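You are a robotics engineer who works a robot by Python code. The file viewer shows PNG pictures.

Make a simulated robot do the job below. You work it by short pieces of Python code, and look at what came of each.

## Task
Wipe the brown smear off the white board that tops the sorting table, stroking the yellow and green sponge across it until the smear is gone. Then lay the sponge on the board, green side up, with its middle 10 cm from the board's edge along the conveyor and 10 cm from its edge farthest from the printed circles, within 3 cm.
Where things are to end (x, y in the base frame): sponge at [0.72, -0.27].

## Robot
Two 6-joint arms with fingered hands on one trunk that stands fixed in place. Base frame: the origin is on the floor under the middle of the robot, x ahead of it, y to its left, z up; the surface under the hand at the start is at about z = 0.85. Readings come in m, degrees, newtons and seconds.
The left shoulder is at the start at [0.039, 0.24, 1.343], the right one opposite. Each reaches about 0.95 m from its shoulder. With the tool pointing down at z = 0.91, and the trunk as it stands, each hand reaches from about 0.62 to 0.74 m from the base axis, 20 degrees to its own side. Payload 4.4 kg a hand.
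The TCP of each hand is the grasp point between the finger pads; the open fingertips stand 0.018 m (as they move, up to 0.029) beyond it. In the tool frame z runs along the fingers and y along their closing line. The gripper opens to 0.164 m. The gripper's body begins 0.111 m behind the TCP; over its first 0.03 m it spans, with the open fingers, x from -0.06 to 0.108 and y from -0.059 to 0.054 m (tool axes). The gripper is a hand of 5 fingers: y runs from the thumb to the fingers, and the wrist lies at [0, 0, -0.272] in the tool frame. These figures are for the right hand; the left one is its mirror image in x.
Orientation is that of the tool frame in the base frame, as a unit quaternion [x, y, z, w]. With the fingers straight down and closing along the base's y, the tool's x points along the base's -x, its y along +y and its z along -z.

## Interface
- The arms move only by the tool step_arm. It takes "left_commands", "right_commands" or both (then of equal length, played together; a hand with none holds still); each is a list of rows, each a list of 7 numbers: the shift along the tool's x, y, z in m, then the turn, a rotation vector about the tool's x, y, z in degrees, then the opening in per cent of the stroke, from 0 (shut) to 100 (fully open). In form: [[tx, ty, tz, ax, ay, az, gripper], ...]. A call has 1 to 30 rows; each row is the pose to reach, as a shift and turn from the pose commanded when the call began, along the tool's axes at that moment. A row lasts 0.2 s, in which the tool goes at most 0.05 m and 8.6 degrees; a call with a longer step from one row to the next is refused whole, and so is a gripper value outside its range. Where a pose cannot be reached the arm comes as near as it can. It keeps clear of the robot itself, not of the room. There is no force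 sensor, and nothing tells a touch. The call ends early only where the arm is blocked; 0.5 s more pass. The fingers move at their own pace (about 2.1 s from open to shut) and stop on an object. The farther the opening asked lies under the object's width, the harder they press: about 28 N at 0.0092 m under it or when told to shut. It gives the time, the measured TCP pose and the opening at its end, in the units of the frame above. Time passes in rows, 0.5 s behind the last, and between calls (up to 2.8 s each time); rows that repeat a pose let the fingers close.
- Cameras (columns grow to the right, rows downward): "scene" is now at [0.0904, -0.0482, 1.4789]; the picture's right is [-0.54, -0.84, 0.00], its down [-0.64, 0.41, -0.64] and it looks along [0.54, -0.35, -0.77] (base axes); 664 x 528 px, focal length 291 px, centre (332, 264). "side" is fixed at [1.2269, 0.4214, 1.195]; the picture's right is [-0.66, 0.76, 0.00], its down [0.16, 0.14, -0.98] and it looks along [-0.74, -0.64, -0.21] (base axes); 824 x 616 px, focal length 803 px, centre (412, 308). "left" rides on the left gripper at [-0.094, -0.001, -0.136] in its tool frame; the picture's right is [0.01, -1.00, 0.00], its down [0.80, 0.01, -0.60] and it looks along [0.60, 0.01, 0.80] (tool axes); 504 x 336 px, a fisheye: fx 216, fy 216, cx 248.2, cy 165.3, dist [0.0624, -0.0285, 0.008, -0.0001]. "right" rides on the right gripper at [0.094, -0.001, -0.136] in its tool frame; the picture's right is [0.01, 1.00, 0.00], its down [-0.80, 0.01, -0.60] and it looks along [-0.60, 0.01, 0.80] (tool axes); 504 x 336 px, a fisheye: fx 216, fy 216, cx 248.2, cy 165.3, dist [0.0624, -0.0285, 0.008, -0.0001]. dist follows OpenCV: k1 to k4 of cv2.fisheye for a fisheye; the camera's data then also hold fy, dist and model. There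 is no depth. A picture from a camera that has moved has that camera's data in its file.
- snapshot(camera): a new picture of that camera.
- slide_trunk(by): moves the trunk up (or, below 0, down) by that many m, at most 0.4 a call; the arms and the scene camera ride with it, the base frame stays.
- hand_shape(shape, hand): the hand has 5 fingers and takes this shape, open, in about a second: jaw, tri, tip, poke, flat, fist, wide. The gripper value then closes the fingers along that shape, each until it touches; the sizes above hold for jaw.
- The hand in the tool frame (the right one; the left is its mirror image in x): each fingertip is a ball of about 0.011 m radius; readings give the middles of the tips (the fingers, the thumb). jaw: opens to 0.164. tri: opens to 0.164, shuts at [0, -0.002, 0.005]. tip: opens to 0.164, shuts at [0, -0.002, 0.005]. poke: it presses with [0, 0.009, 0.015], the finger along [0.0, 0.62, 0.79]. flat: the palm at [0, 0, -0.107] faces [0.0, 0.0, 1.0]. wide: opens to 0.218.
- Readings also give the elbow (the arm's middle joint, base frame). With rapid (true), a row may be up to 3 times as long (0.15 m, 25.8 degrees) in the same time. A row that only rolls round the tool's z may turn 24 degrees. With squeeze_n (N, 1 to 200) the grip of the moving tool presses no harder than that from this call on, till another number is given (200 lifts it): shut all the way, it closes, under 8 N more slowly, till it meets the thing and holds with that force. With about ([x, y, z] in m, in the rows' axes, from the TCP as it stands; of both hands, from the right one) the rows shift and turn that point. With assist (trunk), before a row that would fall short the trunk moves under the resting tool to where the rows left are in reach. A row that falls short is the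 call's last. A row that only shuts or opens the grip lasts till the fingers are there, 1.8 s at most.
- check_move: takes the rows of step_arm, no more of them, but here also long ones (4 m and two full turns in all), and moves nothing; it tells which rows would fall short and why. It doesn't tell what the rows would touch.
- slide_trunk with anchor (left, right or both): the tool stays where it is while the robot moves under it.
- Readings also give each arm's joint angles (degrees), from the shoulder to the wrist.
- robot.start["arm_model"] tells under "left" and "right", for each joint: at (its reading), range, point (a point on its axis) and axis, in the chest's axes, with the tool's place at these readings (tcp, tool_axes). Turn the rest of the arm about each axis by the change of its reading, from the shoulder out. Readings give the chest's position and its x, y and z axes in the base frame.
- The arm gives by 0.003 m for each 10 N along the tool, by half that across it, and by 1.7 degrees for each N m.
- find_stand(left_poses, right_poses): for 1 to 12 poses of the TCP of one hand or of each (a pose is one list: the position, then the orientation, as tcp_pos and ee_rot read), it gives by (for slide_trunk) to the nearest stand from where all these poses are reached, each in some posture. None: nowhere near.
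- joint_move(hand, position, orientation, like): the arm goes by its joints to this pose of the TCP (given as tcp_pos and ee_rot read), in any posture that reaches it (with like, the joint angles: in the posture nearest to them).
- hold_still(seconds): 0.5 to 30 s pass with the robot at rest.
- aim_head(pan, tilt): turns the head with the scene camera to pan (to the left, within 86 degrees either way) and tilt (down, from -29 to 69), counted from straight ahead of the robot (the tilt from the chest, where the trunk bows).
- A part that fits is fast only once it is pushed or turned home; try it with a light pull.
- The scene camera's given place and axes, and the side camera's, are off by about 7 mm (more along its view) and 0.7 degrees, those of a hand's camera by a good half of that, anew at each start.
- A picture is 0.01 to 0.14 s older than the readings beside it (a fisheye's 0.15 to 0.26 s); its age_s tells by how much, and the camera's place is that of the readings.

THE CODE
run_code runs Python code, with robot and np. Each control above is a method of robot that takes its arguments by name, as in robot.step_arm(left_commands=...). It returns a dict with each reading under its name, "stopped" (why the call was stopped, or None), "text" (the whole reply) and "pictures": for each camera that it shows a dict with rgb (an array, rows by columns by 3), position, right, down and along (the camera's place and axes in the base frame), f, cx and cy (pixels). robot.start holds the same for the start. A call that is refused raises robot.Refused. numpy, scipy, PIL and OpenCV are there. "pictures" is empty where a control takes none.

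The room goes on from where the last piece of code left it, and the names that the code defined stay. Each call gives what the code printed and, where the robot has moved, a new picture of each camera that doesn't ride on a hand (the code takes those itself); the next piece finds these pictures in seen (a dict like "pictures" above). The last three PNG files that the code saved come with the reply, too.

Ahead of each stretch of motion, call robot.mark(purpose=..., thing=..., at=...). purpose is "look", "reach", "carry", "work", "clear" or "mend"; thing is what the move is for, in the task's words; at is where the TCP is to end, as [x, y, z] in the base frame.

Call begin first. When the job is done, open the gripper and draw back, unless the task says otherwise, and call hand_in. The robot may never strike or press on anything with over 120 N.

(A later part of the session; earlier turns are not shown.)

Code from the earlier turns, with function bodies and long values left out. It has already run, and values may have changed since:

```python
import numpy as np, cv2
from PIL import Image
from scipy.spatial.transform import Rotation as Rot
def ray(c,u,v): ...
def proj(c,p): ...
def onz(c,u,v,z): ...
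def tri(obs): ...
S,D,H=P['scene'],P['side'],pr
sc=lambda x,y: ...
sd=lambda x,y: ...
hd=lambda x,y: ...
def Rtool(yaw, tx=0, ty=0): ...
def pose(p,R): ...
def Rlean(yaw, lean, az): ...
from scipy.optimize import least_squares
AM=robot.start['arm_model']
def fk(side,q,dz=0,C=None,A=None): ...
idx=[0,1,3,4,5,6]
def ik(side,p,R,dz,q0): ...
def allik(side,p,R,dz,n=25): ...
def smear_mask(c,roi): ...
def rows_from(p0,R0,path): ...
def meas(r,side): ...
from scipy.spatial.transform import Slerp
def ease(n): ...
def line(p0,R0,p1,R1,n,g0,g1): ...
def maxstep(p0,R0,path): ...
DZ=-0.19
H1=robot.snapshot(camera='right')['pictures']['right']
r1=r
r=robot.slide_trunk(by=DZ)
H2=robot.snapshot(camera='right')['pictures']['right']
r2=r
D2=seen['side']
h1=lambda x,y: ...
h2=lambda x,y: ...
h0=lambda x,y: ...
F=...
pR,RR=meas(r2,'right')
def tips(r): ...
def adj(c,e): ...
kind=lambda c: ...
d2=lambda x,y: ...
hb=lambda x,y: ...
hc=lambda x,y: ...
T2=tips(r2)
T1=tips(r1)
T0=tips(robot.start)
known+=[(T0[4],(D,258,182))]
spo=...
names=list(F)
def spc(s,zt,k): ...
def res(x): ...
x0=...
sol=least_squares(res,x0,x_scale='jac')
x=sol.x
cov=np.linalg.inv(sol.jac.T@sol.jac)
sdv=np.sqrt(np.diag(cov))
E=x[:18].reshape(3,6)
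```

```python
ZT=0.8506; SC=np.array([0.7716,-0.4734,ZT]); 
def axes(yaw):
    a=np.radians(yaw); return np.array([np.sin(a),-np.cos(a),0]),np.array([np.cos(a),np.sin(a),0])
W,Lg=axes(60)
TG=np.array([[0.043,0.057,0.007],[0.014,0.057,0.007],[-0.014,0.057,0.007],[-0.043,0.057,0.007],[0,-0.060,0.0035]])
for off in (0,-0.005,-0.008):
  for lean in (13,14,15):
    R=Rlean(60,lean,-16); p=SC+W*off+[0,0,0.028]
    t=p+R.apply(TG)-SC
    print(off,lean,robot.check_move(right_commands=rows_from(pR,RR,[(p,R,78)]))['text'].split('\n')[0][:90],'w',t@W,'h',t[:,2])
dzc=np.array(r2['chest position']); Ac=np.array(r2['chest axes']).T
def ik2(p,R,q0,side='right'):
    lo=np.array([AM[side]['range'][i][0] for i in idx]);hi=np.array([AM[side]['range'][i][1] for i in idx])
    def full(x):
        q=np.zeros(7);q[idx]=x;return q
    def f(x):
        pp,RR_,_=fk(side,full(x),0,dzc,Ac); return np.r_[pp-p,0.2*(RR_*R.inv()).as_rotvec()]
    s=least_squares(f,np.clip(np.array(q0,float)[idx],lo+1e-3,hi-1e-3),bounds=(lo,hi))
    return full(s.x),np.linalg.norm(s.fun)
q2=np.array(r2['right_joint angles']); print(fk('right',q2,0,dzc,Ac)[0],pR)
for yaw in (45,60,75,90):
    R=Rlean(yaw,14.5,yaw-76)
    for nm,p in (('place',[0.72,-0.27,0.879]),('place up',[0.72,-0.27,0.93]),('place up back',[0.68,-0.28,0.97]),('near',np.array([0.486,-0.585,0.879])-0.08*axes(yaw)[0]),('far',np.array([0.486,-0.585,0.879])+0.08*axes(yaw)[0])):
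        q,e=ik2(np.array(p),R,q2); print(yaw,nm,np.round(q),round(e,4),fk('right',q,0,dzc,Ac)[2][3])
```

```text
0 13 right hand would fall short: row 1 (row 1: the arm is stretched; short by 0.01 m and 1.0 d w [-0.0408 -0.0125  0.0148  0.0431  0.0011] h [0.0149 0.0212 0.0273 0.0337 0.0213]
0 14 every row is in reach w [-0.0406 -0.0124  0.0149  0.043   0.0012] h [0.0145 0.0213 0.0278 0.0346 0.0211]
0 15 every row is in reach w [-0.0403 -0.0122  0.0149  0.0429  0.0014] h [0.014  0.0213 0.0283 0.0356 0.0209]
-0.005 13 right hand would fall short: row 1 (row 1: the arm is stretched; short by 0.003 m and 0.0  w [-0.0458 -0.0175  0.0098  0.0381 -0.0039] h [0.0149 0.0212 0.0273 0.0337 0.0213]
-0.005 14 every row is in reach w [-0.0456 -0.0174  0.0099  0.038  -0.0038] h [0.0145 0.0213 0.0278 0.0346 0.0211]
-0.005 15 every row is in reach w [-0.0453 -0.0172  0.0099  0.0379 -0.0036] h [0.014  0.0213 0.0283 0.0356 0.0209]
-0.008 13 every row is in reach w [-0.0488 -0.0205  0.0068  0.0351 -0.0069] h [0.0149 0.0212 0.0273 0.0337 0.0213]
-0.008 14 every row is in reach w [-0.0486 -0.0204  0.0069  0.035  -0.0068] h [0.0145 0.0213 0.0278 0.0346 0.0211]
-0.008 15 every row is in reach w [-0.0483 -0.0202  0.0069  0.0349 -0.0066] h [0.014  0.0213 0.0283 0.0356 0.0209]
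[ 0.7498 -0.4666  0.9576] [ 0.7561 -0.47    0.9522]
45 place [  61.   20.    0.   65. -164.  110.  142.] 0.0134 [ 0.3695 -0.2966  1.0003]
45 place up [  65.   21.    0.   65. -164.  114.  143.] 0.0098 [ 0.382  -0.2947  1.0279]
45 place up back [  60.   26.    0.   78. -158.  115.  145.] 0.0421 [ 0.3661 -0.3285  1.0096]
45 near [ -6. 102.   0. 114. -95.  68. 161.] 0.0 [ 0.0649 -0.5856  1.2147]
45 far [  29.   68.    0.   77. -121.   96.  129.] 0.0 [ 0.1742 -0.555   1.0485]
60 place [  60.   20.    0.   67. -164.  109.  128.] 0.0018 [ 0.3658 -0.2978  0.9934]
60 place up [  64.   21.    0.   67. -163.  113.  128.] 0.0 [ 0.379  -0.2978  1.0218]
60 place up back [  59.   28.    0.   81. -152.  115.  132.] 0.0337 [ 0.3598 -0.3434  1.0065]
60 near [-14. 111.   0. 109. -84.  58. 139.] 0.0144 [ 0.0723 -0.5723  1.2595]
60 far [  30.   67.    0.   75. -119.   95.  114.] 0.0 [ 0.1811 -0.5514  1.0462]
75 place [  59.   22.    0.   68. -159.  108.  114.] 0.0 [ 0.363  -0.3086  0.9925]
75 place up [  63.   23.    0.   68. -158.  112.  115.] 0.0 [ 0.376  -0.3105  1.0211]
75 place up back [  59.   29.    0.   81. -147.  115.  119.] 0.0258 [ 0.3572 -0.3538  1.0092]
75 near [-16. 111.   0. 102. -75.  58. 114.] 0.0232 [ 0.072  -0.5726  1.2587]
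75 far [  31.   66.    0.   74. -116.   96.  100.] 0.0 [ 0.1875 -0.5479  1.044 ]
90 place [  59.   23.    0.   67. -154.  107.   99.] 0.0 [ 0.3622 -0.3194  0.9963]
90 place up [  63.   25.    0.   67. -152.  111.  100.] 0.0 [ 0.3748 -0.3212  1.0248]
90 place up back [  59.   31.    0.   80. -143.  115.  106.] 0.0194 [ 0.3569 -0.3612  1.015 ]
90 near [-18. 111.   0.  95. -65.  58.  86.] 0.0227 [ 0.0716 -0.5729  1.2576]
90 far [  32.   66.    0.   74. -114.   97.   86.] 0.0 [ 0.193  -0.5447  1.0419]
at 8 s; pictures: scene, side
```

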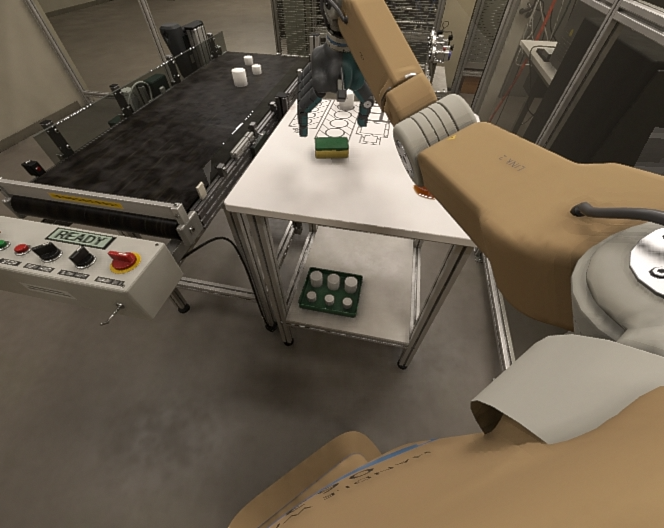

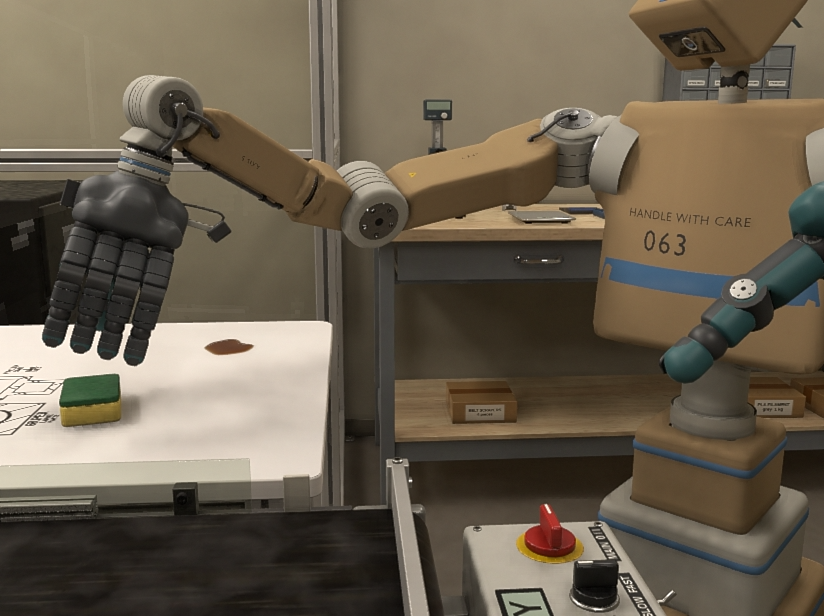

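```python
Rg=Rlean(60,14.5,-16); pg=SC-0.005*W+0.0015*Lg+[0,0,0.0285]
n=7; sl=Slerp([0,1],Rot.concatenate([RR,Rg])); path=[]
for s in ease(n):
    sh=1-(1-s)**1.8
    p=pR+(pg-pR)*[sh,sh,s]; path.append((p,sl(min(1,s)),78-8*s))
rows=rows_from(pR,RR,path)
c=robot.check_move(right_commands=rows); print(c['text'])
if 'every row' in c['text']:
    robot.mark(purpose='reach',thing='yellow and green sponge',at=[float(a) for a in pg])
    r=robot.step_arm(right_commands=rows); print(r['text'],r['stopped']); r3=r
    p,R=meas(r,'right'); print('err',p-pg,(Rg.inv()*R).as_rotvec(degrees=True))
    t=tips(r)-SC; print('w',t@W,'l',t@Lg,'h',t[:,2])
    H3=robot.snapshot(camera='right')['pictures']['right']; D3=robot.snapshot(camera='side')['pictures']['side']
    Image.fromarray(H3['rgb']).resize((1512,1008),Image.LANCZOS).save('a.png')
    Image.fromarray(D3['rgb'][320:460,10:180]).resize((1360,1120),Image.BICUBIC).save('b.png')
```

```text
every row is in reach
right fingertips at the last pose, as now bent (base frame): [[0.77, -0.383, 0.866], [0.794, -0.397, 0.873], [0.818, -0.411, 0.88], [0.842, -0.425, 0.887], [0.729, -0.536, 0.871]]
t: 9.6
left_tcp_pos: [0.6569, 0.296, 1.0198]
left_ee_rot: [0.003, 0.923, -0.001, 0.385]
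left_grip_width: 0.1637
left_shape: jaw
left_fingertips: [[-0.0433, 0.0926, 0.006], [-0.0141, 0.0925, 0.006], [0.0145, 0.0931, 0.0062], [0.0435, 0.0924, 0.0055], [-0.0004, -0.0971, 0.0029]]
left_joint angles: [43.4, 37.3, 0.0, 115.9, 32.8, -105.2, 115.2]
left_elbow: [0.2886, 0.4264, 0.9616]
right_tcp_pos: [0.7711, -0.4694, 0.8762]
right_ee_rot: [0.257, 0.958, -0.002, 0.124]
right_grip_width: 0.117
right_shape: tri
right_fingertips: [[0.0427, 0.0693, 0.0067], [0.0141, 0.0687, 0.0073], [-0.0138, 0.0694, 0.007], [-0.0431, 0.0691, 0.0067], [-0.0002, -0.0721, 0.0044]]
right_joint angles: [73.3, 35.9, 0.0, 26.6, -157.5, 87.3, 107.1]
right_elbow: [0.3835, -0.3669, 1.1092]
right joints allow a turn about the tool's z of: [70.0, -270.0]
trunk travel left (down, up): [-0.396, 0.346]
chest position: [0.0246, -0.0009, 1.1439]
chest axes: [[0.9979, 0.0, -0.0654], [0.0, 1.0, 0.0004], [0.0654, -0.0004, 0.9979]]
head pan, tilt: [-32.9, 49.6] None
err [ 0.0031  0.0002 -0.0029] [0.0456 0.2425 0.0358]
w [-0.0428 -0.0148  0.0122  0.0406 -0.0007] l [ 0.0731  0.0723  0.0728  0.0723 -0.0685] h [0.0131 0.0193 0.0263 0.0335 0.0171]
at 10 s; pictures: scene, side, a.png, b.png
```

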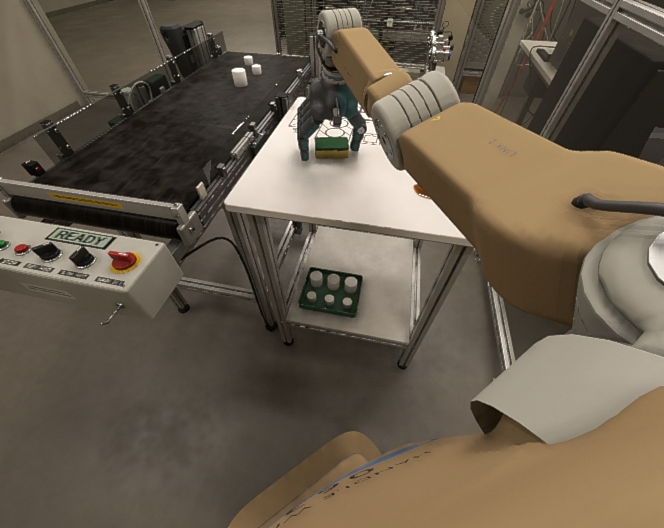

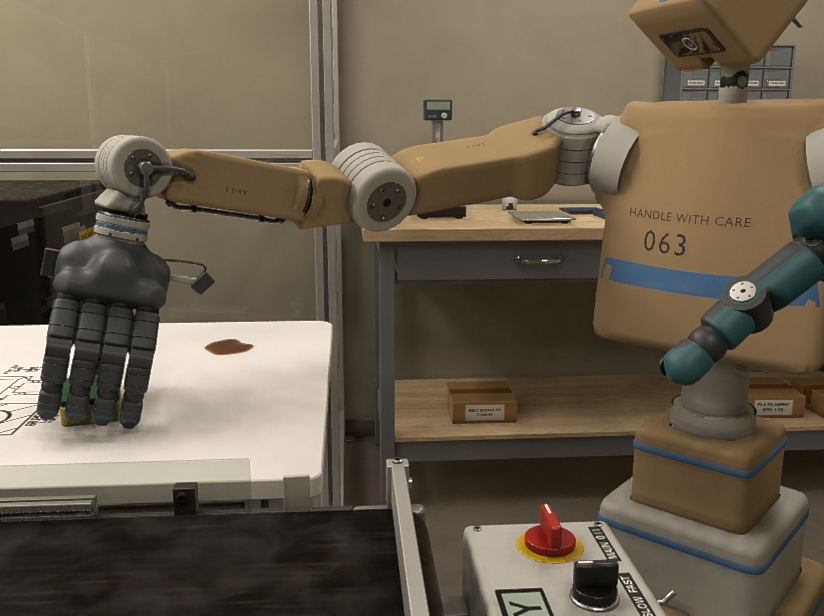

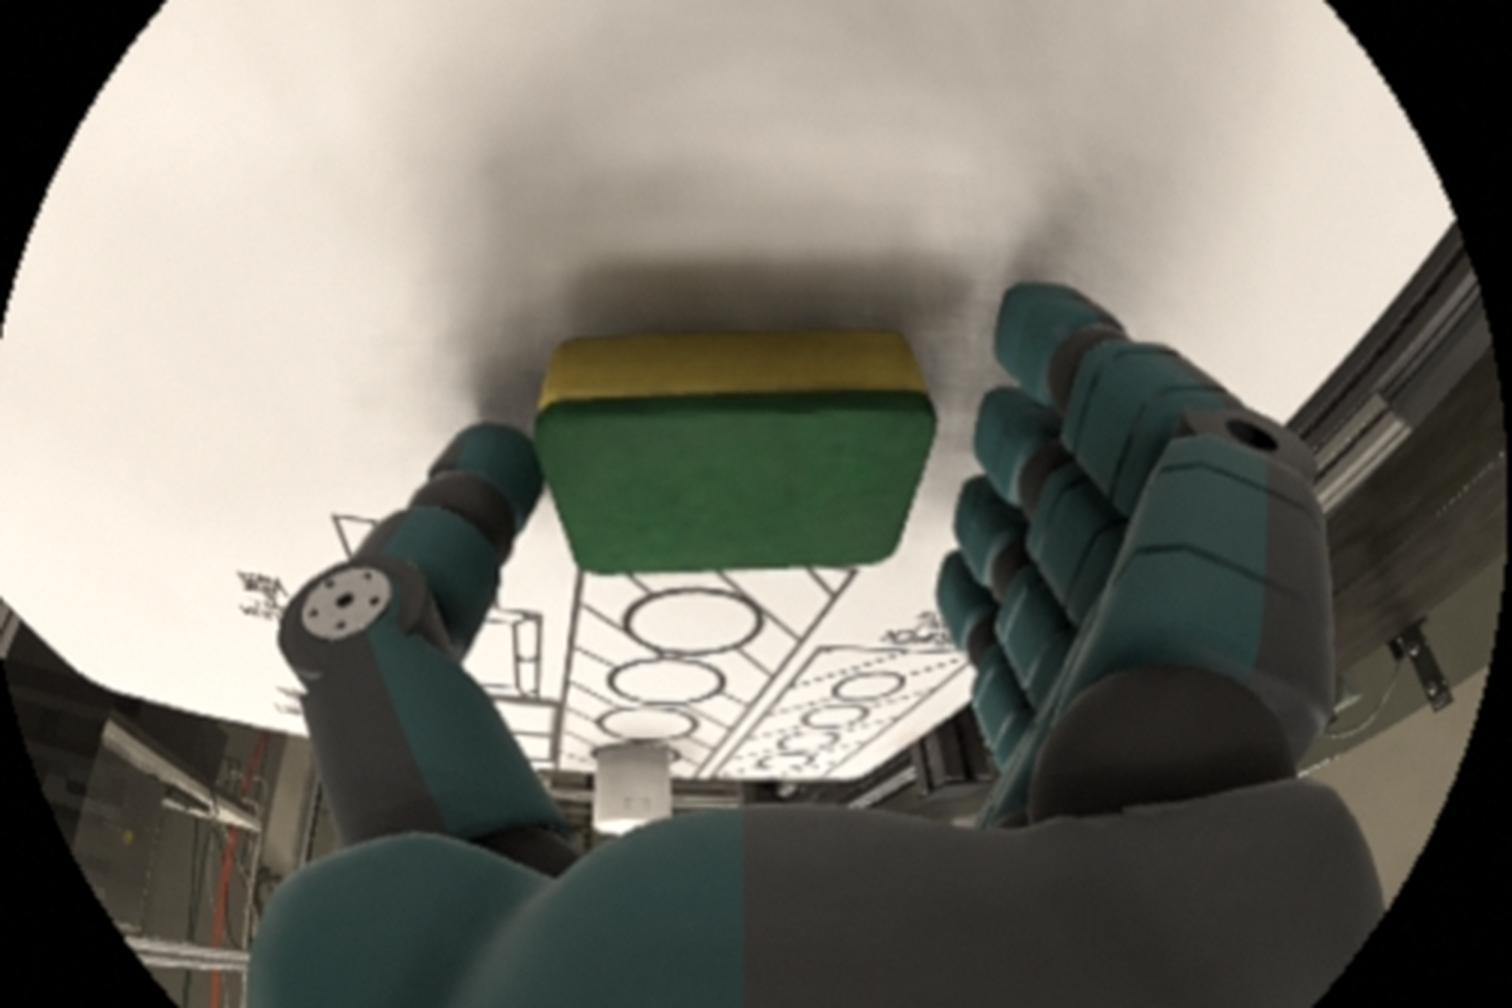

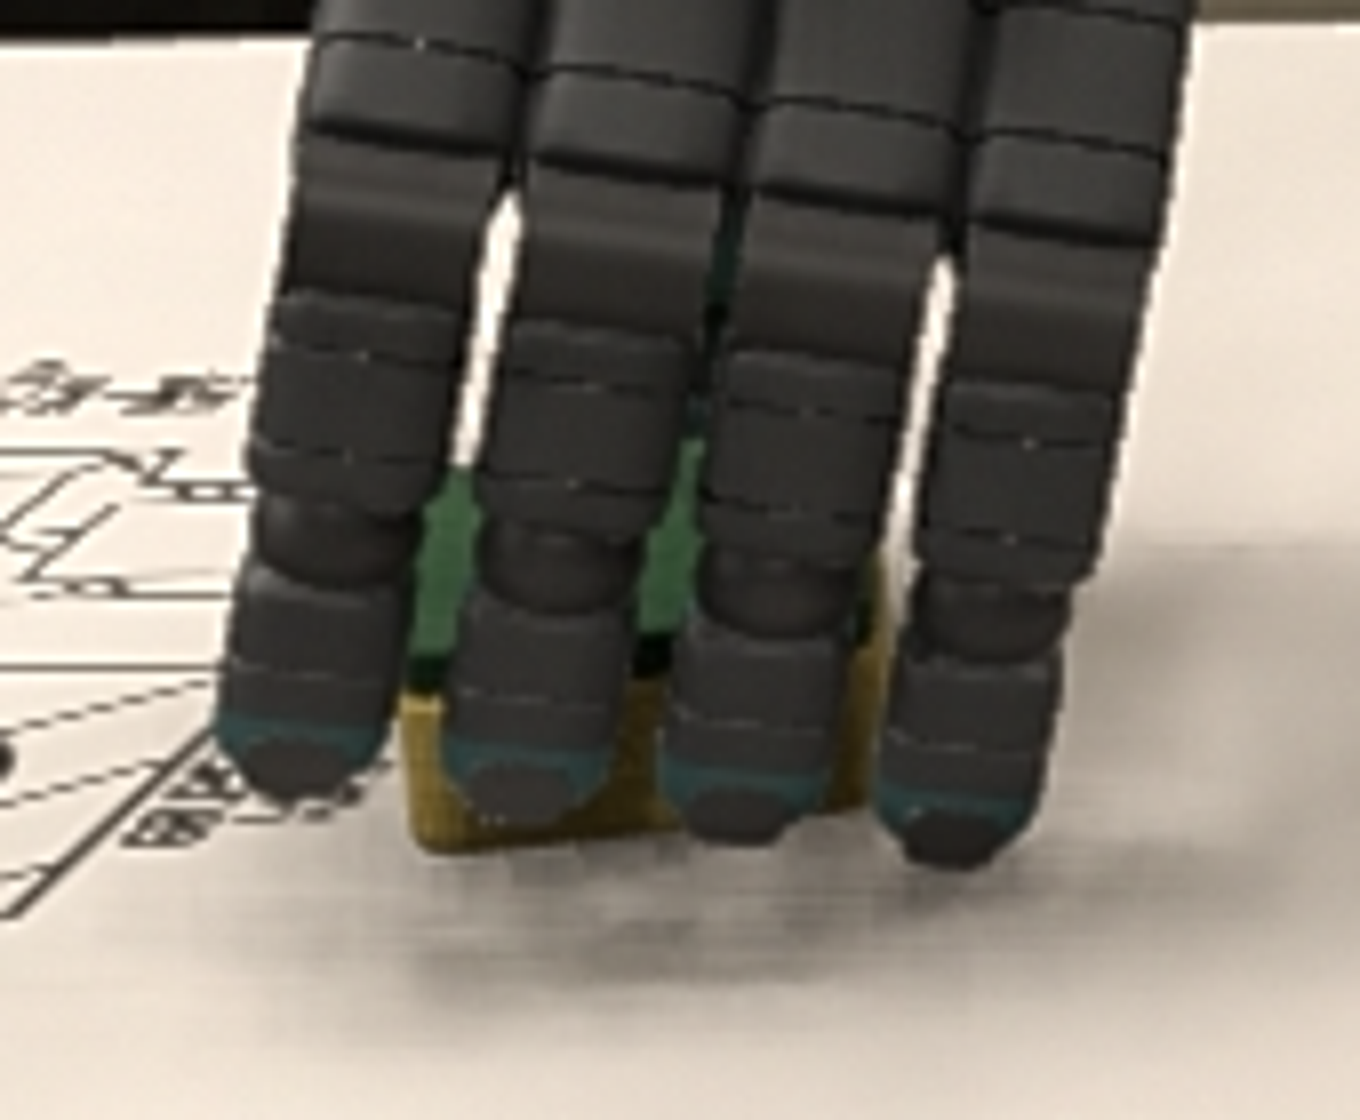

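```python
Da=adj(D,E[1])
for rr,obs in ((r3,[(10+957/8-.5,320+785/8-.5),(10+745/8-.5,320+762/8-.5),(10+528/8-.5,320+738/8-.5),(10+300/8-.5,320+712/8-.5)]),(r2,[d2(915,520)[1:],d2(705,470)[1:],d2(490,422)[1:],d2(268,372)[1:]])):
    print([np.round(np.array(o)-proj(Da,t),1) for t,o in zip(tips(rr),obs)])
Ha=adj(H3,E[0])
im=cv2.resize(H3['rgb'],None,fx=3,fy=3,interpolation=cv2.INTER_CUBIC).copy()
for k in [(a,b,c) for a in(-1,1) for b in(-1,1) for c in (0,1)]:
    u=(proj(Ha,spc(x[19:25],ZT,k))+.5)*3; cv2.circle(im,(int(u[0]),int(u[1])),3,(255,0,0),-1)
for t in tips(r3):
    u=(proj(Ha,t)+.5)*3; cv2.circle(im,(int(u[0]),int(u[1])),3,(255,255,0),-1); cv2.circle(im,(int(u[0]),int(u[1])),int(0.011/np.linalg.norm(t-Ha['position'])*216*3),(255,255,0),1)
Image.fromarray(im[230:680,380:1180]).resize((1600,900)).save('a.png')
```

```text
[array([-0.4,  1. ]), array([-0.3,  0.6]), array([-1. ,  0.5]), array([-1. ,  0.6])]
[array([-0.3,  0.1]), array([ 0.4, -0.5]), array([-0.1,  1.1]), array([-0.4,  0.7])]
at 10 s; pictures: a.png
```

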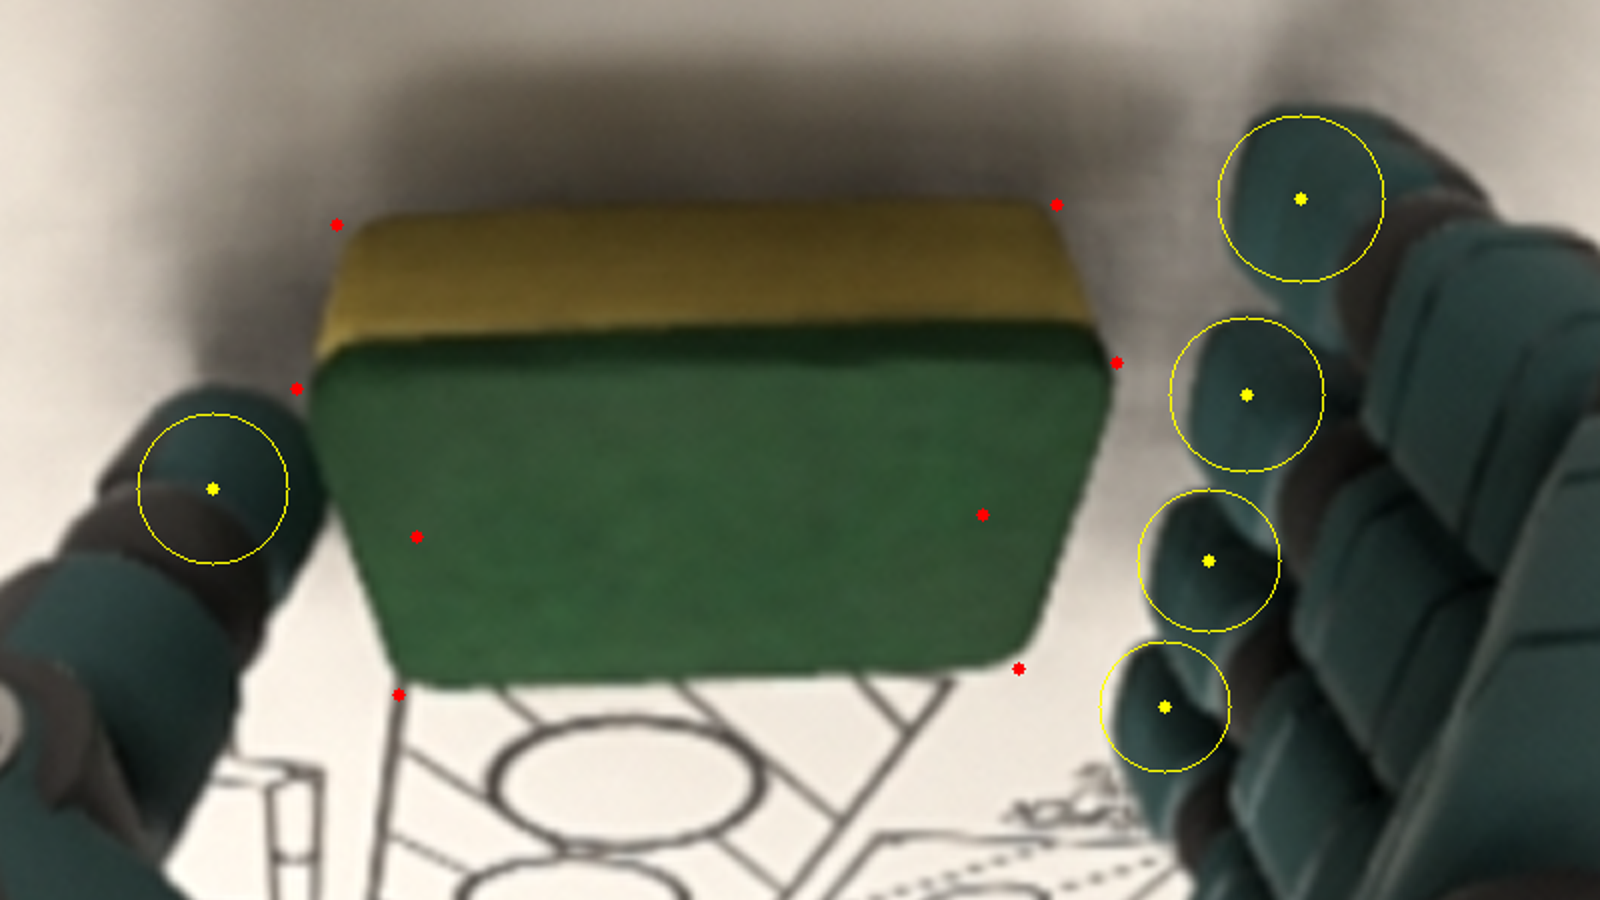

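```python
pR,RR=meas(r3,'right')
d=-0.003*Lg-0.001*W+[0,0,0.0025]; G=46
path=[(pR+d*0.6,RR,62),(pR+d,RR,54),(pR+d,RR,G),(pR+d,RR,G)]
robot.mark(purpose='reach',thing='yellow and green sponge',at=[float(a) for a in pR+d])
r=robot.step_arm(right_commands=rows_from(pR,RR,path)); print(r['text'],r['stopped']); r4=r
t=tips(r)-SC; print('w',t@W,'l',t@Lg,'h',t[:,2])
H4=robot.snapshot(camera='right')['pictures']['right']; D4=robot.snapshot(camera='side')['pictures']['side']
Image.fromarray(H4['rgb']).resize((1512,1008),Image.LANCZOS).save('a.png')
Image.fromarray(D4['rgb'][320:460,10:180]).resize((1360,1120),Image.BICUBIC).save('b.png')
```

```text
t: 11.6
left_tcp_pos: [0.6569, 0.2963, 1.0196]
left_ee_rot: [0.003, 0.923, -0.001, 0.385]
left_grip_width: 0.1637
left_shape: jaw
left_fingertips: [[-0.0433, 0.0926, 0.006], [-0.0141, 0.0925, 0.006], [0.0145, 0.0931, 0.0062], [0.0435, 0.0924, 0.0055], [-0.0004, -0.0971, 0.0029]]
left_joint angles: [43.4, 37.2, 0.0, 115.8, 32.7, -105.2, 115.2]
left_elbow: [0.2899, 0.4194, 0.9597]
right_tcp_pos: [0.7678, -0.4719, 0.8811]
right_ee_rot: [0.257, 0.958, -0.001, 0.125]
right_grip_width: 0.057
right_shape: tri
right_fingertips: [[0.0434, 0.0402, 0.006], [0.0144, 0.0411, 0.0058], [-0.0141, 0.0407, 0.0064], [-0.0426, 0.0408, 0.0056], [0.0006, -0.0395, 0.0025]]
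right_joint angles: [71.9, 36.3, 0.0, 29.7, -156.9, 88.9, 107.7]
right_elbow: [0.3794, -0.3715, 1.1006]
right joints allow a turn about the tool's z of: [60.0, -280.0]
trunk travel left (down, up): [-0.396, 0.346]
chest position: [0.0241, -0.0006, 1.1439]
chest axes: [[0.9979, 0.0001, -0.065], [-0.0001, 1.0, 0.0001], [0.065, -0.0001, 0.9979]]
head pan, tilt: [-32.9, 49.6] None
w [-0.045  -0.0169  0.0109  0.0384 -0.0037] l [ 0.0402  0.0409  0.0403  0.0401 -0.0399] h [0.0168 0.024  0.0302 0.0379 0.0255]
at 12 s; pictures: scene, side, a.png, b.png
```

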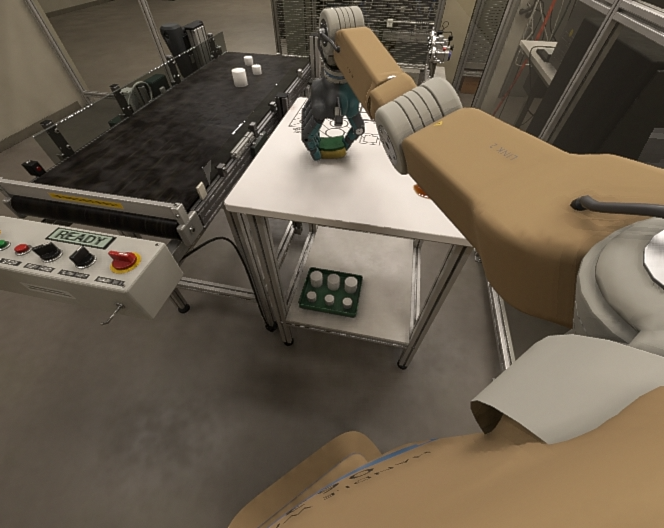

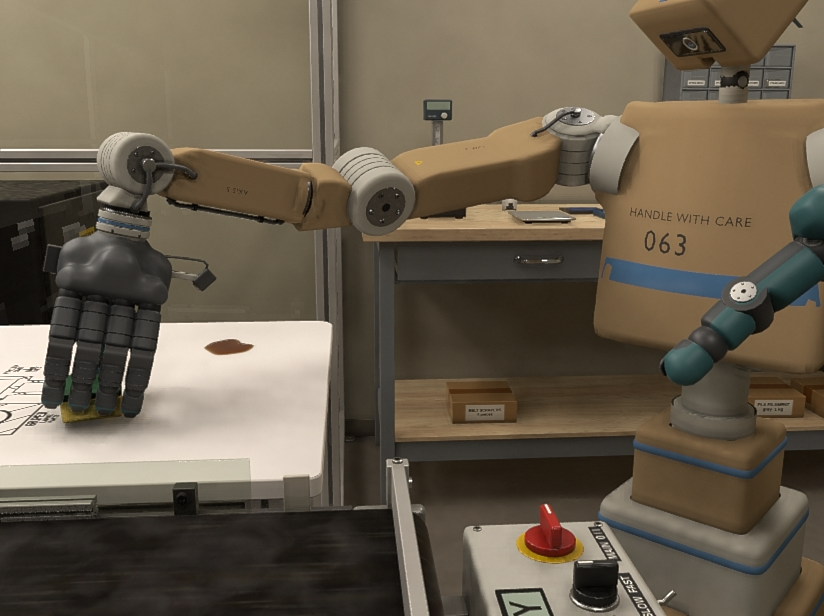

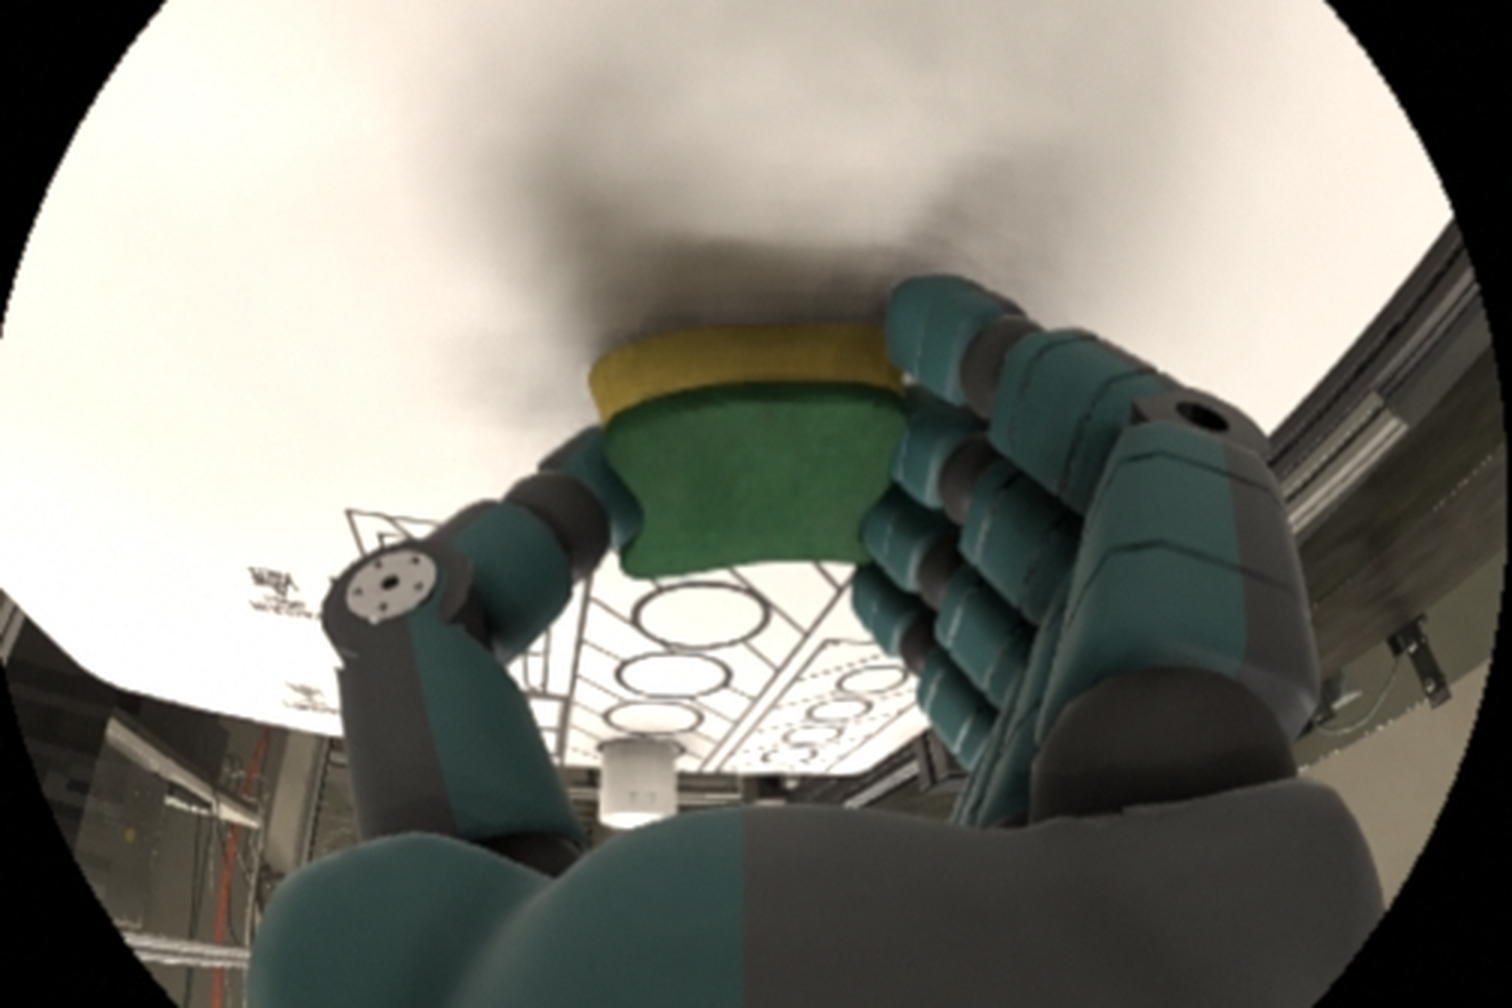

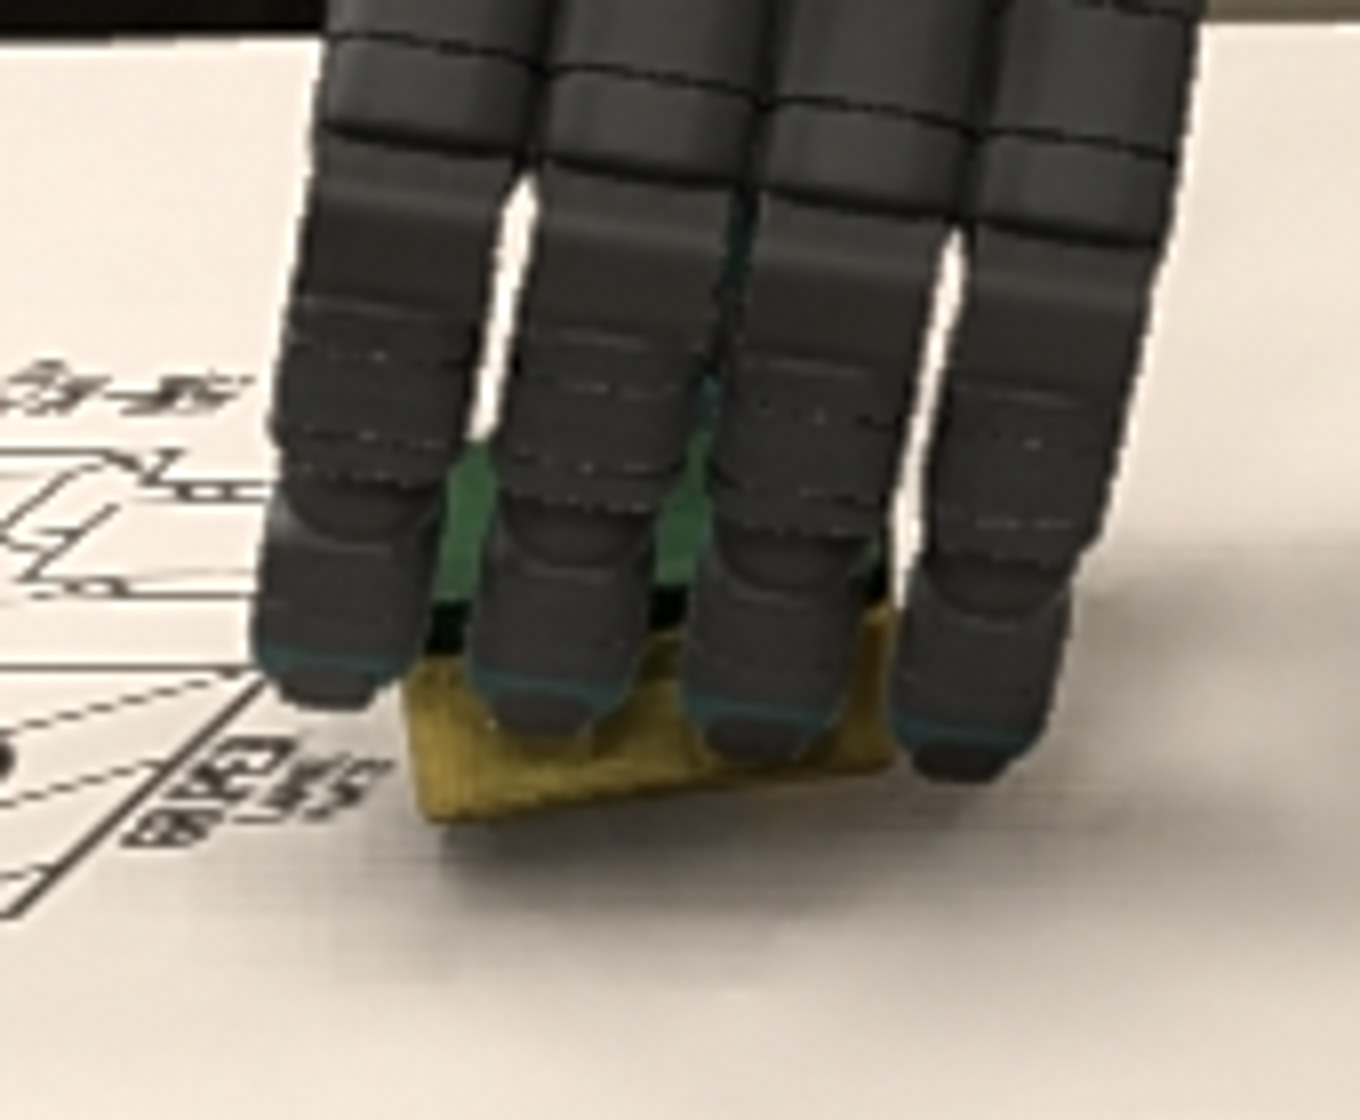

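```python
SM=np.array([0.4868,-0.585,ZT])
pR,RR=meas(r4,'right'); q4=np.array(r4['right_joint angles'])
dzc=np.array(r4['chest position']); Ac=np.array(r4['chest axes']).T
offm=fk('right',q4,0,dzc,Ac)[0]-pR; print(offm)
def Ryaw(yaw): return Rot.from_rotvec([0,0,yaw-60],degrees=True)*RR
for yaw in (25,35,45):
    w,l=axes(yaw)
    for a,b in ((0.08,0.014),(0,0.014),(-0.07,0.014),(-0.07,-0.014),(0,-0.014),(0.08,-0.014)):
        p=SM+a*l+(b-0.004)*w+[0,0,0.027]+offm
        q,e=ik2(p,Ryaw(yaw),[20,70,0,90,-120,90,140]); print(yaw,a,b,np.round(q),round(e,4),fk('right',q,0,dzc,Ac)[2][3])
H4b=robot.snapshot(camera='right')['pictures']['right']
print(np.abs(H4b['rgb'].astype(int)-H4['rgb']).mean())
Image.fromarray(H4b['rgb'][80:220,160:340]).resize((1260,980),Image.BICUBIC).save('a.png')
S4=robot.snapshot(camera='scene')['pictures']['scene']
Image.fromarray(S4['rgb'][110:180,290:380]).resize((1260,980),Image.BICUBIC).save('b.png')
```

```text
[-0.0058  0.0034  0.0069]
25 0.08 0.014 [  34.   58.    0.   87. -134.  109.  158.] 0.0 [ 0.2173 -0.5194  1.0108]
25 0 0.014 [  18.   75.    0.   97. -116.   99.  164.] 0.0 [ 0.1267 -0.5755  1.0672]
25 -0.07 0.014 [-15. 111.   0. 101. -86.  61. 167.] 0.0012 [ 0.0728 -0.573   1.2602]
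25 -0.07 -0.014 [-14. 111.   0. 106. -87.  63. 172.] 0.0074 [ 0.0734 -0.5723  1.2621]
25 0 -0.014 [  16.   76.    0.  102. -114.   99.  170.] 0.0 [ 0.1184 -0.5783  1.0711]
25 0.08 -0.014 [  33.   57.    0.   93. -133.  112.  162.] 0.0 [ 0.2114 -0.5191  1.0033]
35 0.08 0.014 [  32.   60.    0.   90. -130.  108.  151.] 0.0 [ 0.2037 -0.5278  1.0122]
35 0 0.014 [  16.   77.    0.   97. -112.   94.  155.] 0.0 [ 0.1168 -0.5802  1.0784]
35 -0.07 0.014 [-16. 111.   0.  98. -83.  59. 153.] 0.0015 [ 0.0726 -0.5731  1.2598]
35 -0.07 -0.014 [-15. 111.   0. 102. -85.  61. 158.] 0.0113 [ 0.0728 -0.573   1.2603]
35 0 -0.014 [  12.   80.    0.  103. -109.   92.  160.] 0.0 [ 0.1021 -0.5855  1.0934]
35 0.08 -0.014 [  29.   60.    0.   97. -128.  109.  156.] 0.0 [ 0.1933 -0.5312  1.0082]
45 0.08 0.014 [  29.   62.    0.   94. -125.  105.  144.] 0.0 [ 0.1886 -0.5373  1.0166]
45 0 0.014 [  14.   79.    0.   96. -108.   90.  145.] 0.0 [ 0.1087 -0.5837  1.0889]
45 -0.07 0.014 [-13. 106.   0.  95. -83.  61. 140.] 0.0 [ 0.0656 -0.5811  1.2366]
45 -0.07 -0.014 [-16. 111.   0.  98. -80.  59. 143.] 0.0122 [ 0.0726 -0.5731  1.2599]
45 0 -0.014 [   9.   85.    0.  103. -104.   86.  150.] 0.0 [ 0.0885 -0.5903  1.1169]
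45 0.08 -0.014 [  26.   64.    0.  100. -122.  106.  149.] 0.0 [ 0.1731 -0.5447  1.0179]
12.933972663139329
at 12 s; pictures: a.png, b.png
```

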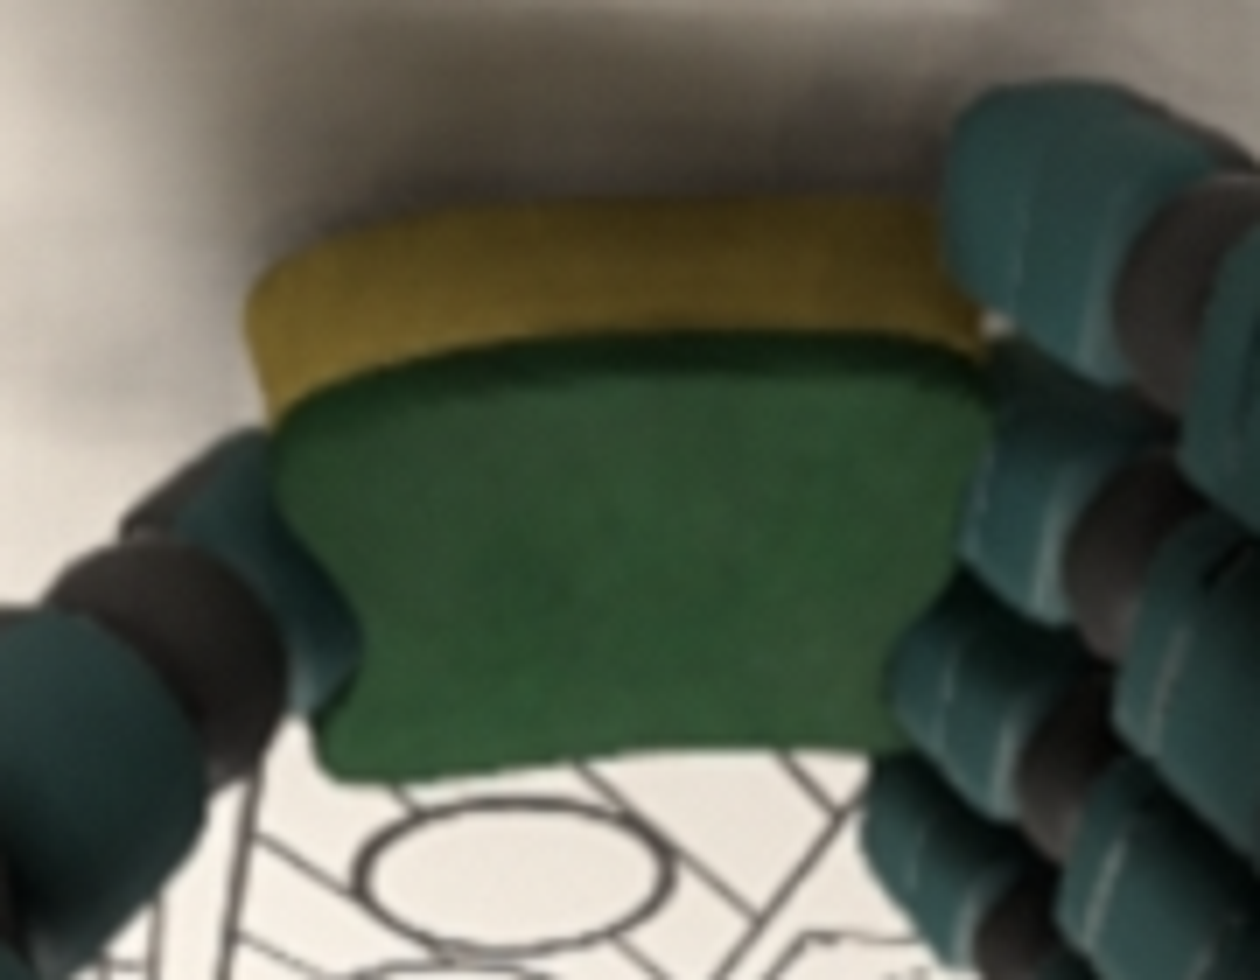

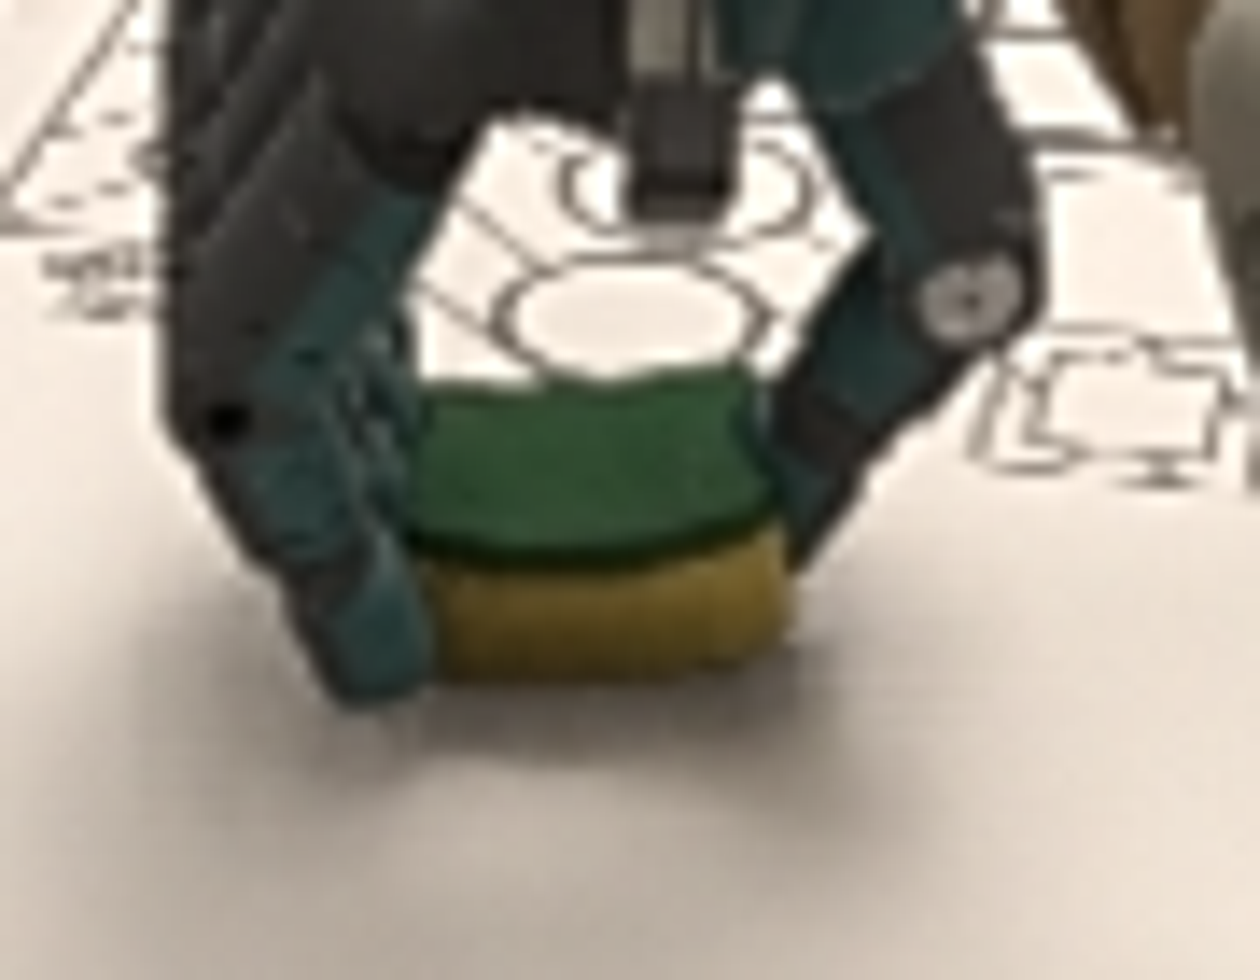

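```python
keep=(dzc.copy(),Ac.copy())
for up in (0.06,0.10,0.14):
    dzc=np.array([0.0124+0.005*(0.19-up)/0.19,-0.001,1.1439+up]); Ac=Rot.from_rotvec([0,1.5,0],degrees=True).as_matrix()
    for yaw in (30,40):
        w,l=axes(yaw)
        for a,b in ((0.08,-0.014),(0,-0.014),(-0.065,-0.014),(-0.065,0.014),(0.08,0.014)):
            p=SM+a*l+(b-0.004)*w+[0,0,0.027]+offm
            q,e=ik2(p,Ryaw(yaw),[20,70,0,90,-120,90,140]); print(up,yaw,a,b,np.round(q),round(e,4))
    for yaw in (60,75):
      for z in (0.879,0.95):
        q,e=ik2(np.array([0.72,-0.27,z])+offm,Ryaw(yaw),q4); print('   place',up,yaw,z,np.round(q),round(e,4))
dzc,Ac=keep
```

```text
0.06 30 0.08 -0.014 [  26.   52.    0.   92. -138.  106.  155.] 0.0
0.06 30 0 -0.014 [  12.   67.    0.  100. -123.   96.  161.] 0.0
0.06 30 -0.065 -0.014 [  -5.   86.    0.  105. -108.   78.  165.] 0.0
0.06 30 -0.065 0.014 [  -1.   82.    0.   99. -110.   81.  159.] 0.0
0.06 30 0.08 0.014 [  29.   52.    0.   85. -139.  104.  151.] 0.0
0.06 40 0.08 -0.014 [  23.   54.    0.   96. -133.  104.  149.] 0.0
0.06 40 0 -0.014 [   9.   71.    0.  100. -118.   91.  152.] 0.0
0.06 40 -0.065 -0.014 [  -7.   88.    0.  102. -104.   72.  152.] 0.0
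0.06 40 -0.065 0.014 [  -1.   83.    0.   96. -107.   78.  146.] 0.0
0.06 40 0.08 0.014 [  26.   54.    0.   89. -135.  102.  144.] 0.0
   place 0.06 60 0.879 [  54.   18.    0.   65. -164.  103.  127.] 0.0075
   place 0.06 60 0.95 [  59.   19.    0.   66. -164.  110.  128.] 0.0019
   place 0.06 75 0.879 [  53.   18.    0.   65. -162.  102.  113.] 0.0
   place 0.06 75 0.95 [  59.   21.    0.   67. -160.  109.  114.] 0.0
0.1 30 0.08 -0.014 [  24.   48.    0.   90. -142.  102.  154.] 0.0
0.1 30 0 -0.014 [  11.   62.    0.   98. -128.   94.  159.] 0.0
0.1 30 -0.065 -0.014 [  -4.   77.    0.  103. -116.   80.  163.] 0.0
0.1 30 -0.065 0.014 [  -0.   75.    0.   97. -116.   82.  157.] 0.0
0.1 30 0.08 0.014 [  26.   49.    0.   83. -142.  100.  150.] 0.0
0.1 40 0.08 -0.014 [  21.   51.    0.   94. -138.  101.  147.] 0.0
0.1 40 0 -0.014 [   8.   65.    0.   99. -124.   90.  150.] 0.0
0.1 40 -0.065 -0.014 [  -5.   79.    0.  100. -112.   75.  150.] 0.0
0.1 40 -0.065 0.014 [  -0.   76.    0.   94. -113.   79.  145.] 0.0
0.1 40 0.08 0.014 [  24.   51.    0.   87. -138.   99.  143.] 0.0
   place 0.1 60 0.879 [  52.   17.    0.   62. -164.   98.  126.] 0.0107
   place 0.1 60 0.95 [  56.   19.    0.   65. -164.  106.  128.] 0.0051
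   place 0.1 75 0.879 [  51.   17.    0.   63. -163.   97.  112.] 0.0
   place 0.1 75 0.95 [  56.   20.    0.   66. -161.  105.  113.] 0.0
0.14 30 0.08 -0.014 [  22.   45.    0.   87. -145.   98.  152.] 0.0
0.14 30 0 -0.014 [   9.   57.    0.   96. -133.   92.  156.] 0.0
0.14 30 -0.065 -0.014 [  -3.   70.    0.  100. -122.   81.  160.] 0.0
0.14 30 -0.065 0.014 [   0.   68.    0.   94. -122.   81.  155.] 0.0
0.14 30 0.08 0.014 [  25.   46.    0.   81. -145.   96.  149.] 0.0
0.14 40 0.08 -0.014 [  19.   47.    0.   91. -142.   97.  145.] 0.0
0.14 40 0 -0.014 [   7.   60.    0.   96. -129.   88.  147.] 0.0
0.14 40 -0.065 -0.014 [  -4.   72.    0.   98. -118.   77.  148.] 0.0
0.14 40 -0.065 0.014 [   0.   69.    0.   91. -119.   78.  142.] 0.0
0.14 40 0.08 0.014 [  22.   47.    0.   84. -142.   95.  141.] 0.0
   place 0.14 60 0.879 [  50.   16.    0.   58. -164.   92.  125.] 0.0135
   place 0.14 60 0.95 [  54.   18.    0.   63. -164.  101.  127.] 0.0083
   place 0.14 75 0.879 [  49.   16.    0.   59. -164.   92.  111.] 0.0012
   place 0.14 75 0.95 [  53.   18.    0.   64. -162.  101.  113.] 0.0
at 12 s; pictures: none, as the robot has not moved
```

```python
robot.mark(purpose='carry',thing='yellow and green sponge',at=[0.768,-0.472,0.981])
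r=robot.slide_trunk(by=0.10); print(r['text'],r['stopped']); r5=r
H5=robot.snapshot(camera='right')['pictures']['right']; D5=robot.snapshot(camera='side')['pictures']['side']
Image.fromarray(H5['rgb'][80:220,160:340]).resize((1260,980),Image.BICUBIC).save('a.png')
Image.fromarray(D5['rgb'][250:390,10:180]).resize((1360,1120),Image.BICUBIC).save('b.png')
```

```text
t: 13.1
left_tcp_pos: [0.6579, 0.2967, 1.069]
left_ee_rot: [0.004, 0.924, -0.002, 0.383]
left_grip_width: 0.1637
left_shape: jaw
left_fingertips: [[-0.0433, 0.0926, 0.006], [-0.0141, 0.0925, 0.006], [0.0145, 0.0931, 0.0062], [0.0435, 0.0924, 0.0055], [-0.0004, -0.0971, 0.0029]]
left_joint angles: [42.8, 35.9, 0.0, 114.7, 31.7, -105.2, 114.1]
left_elbow: [0.2869, 0.4127, 1.0093]
right_tcp_pos: [0.7706, -0.4714, 0.9298]
right_ee_rot: [0.258, 0.959, -0.002, 0.121]
right_grip_width: 0.0606
right_shape: tri
right_fingertips: [[0.0432, 0.0407, 0.0075], [0.0143, 0.0402, 0.0061], [-0.0143, 0.041, 0.0073], [-0.0437, 0.0415, 0.0068], [-0.0003, -0.0456, 0.0046]]
right_joint angles: [78.4, 35.3, 0.0, 14.0, -159.2, 81.7, 104.2]
right_elbow: [0.3855, -0.3553, 1.1959]
right hand out of reach, approached as far as the arm can: row 1
trunk travel left (down, up): [-0.448, 0.294]
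chest position: [0.0185, -0.0006, 1.1951]
chest axes: [[0.999, 0.0, -0.0439], [0.0, 1.0, 0.0003], [0.0439, -0.0003, 0.999]]
head pan, tilt: [-32.9, 49.6] None
at 13 s; pictures: scene, side, a.png, b.png
```

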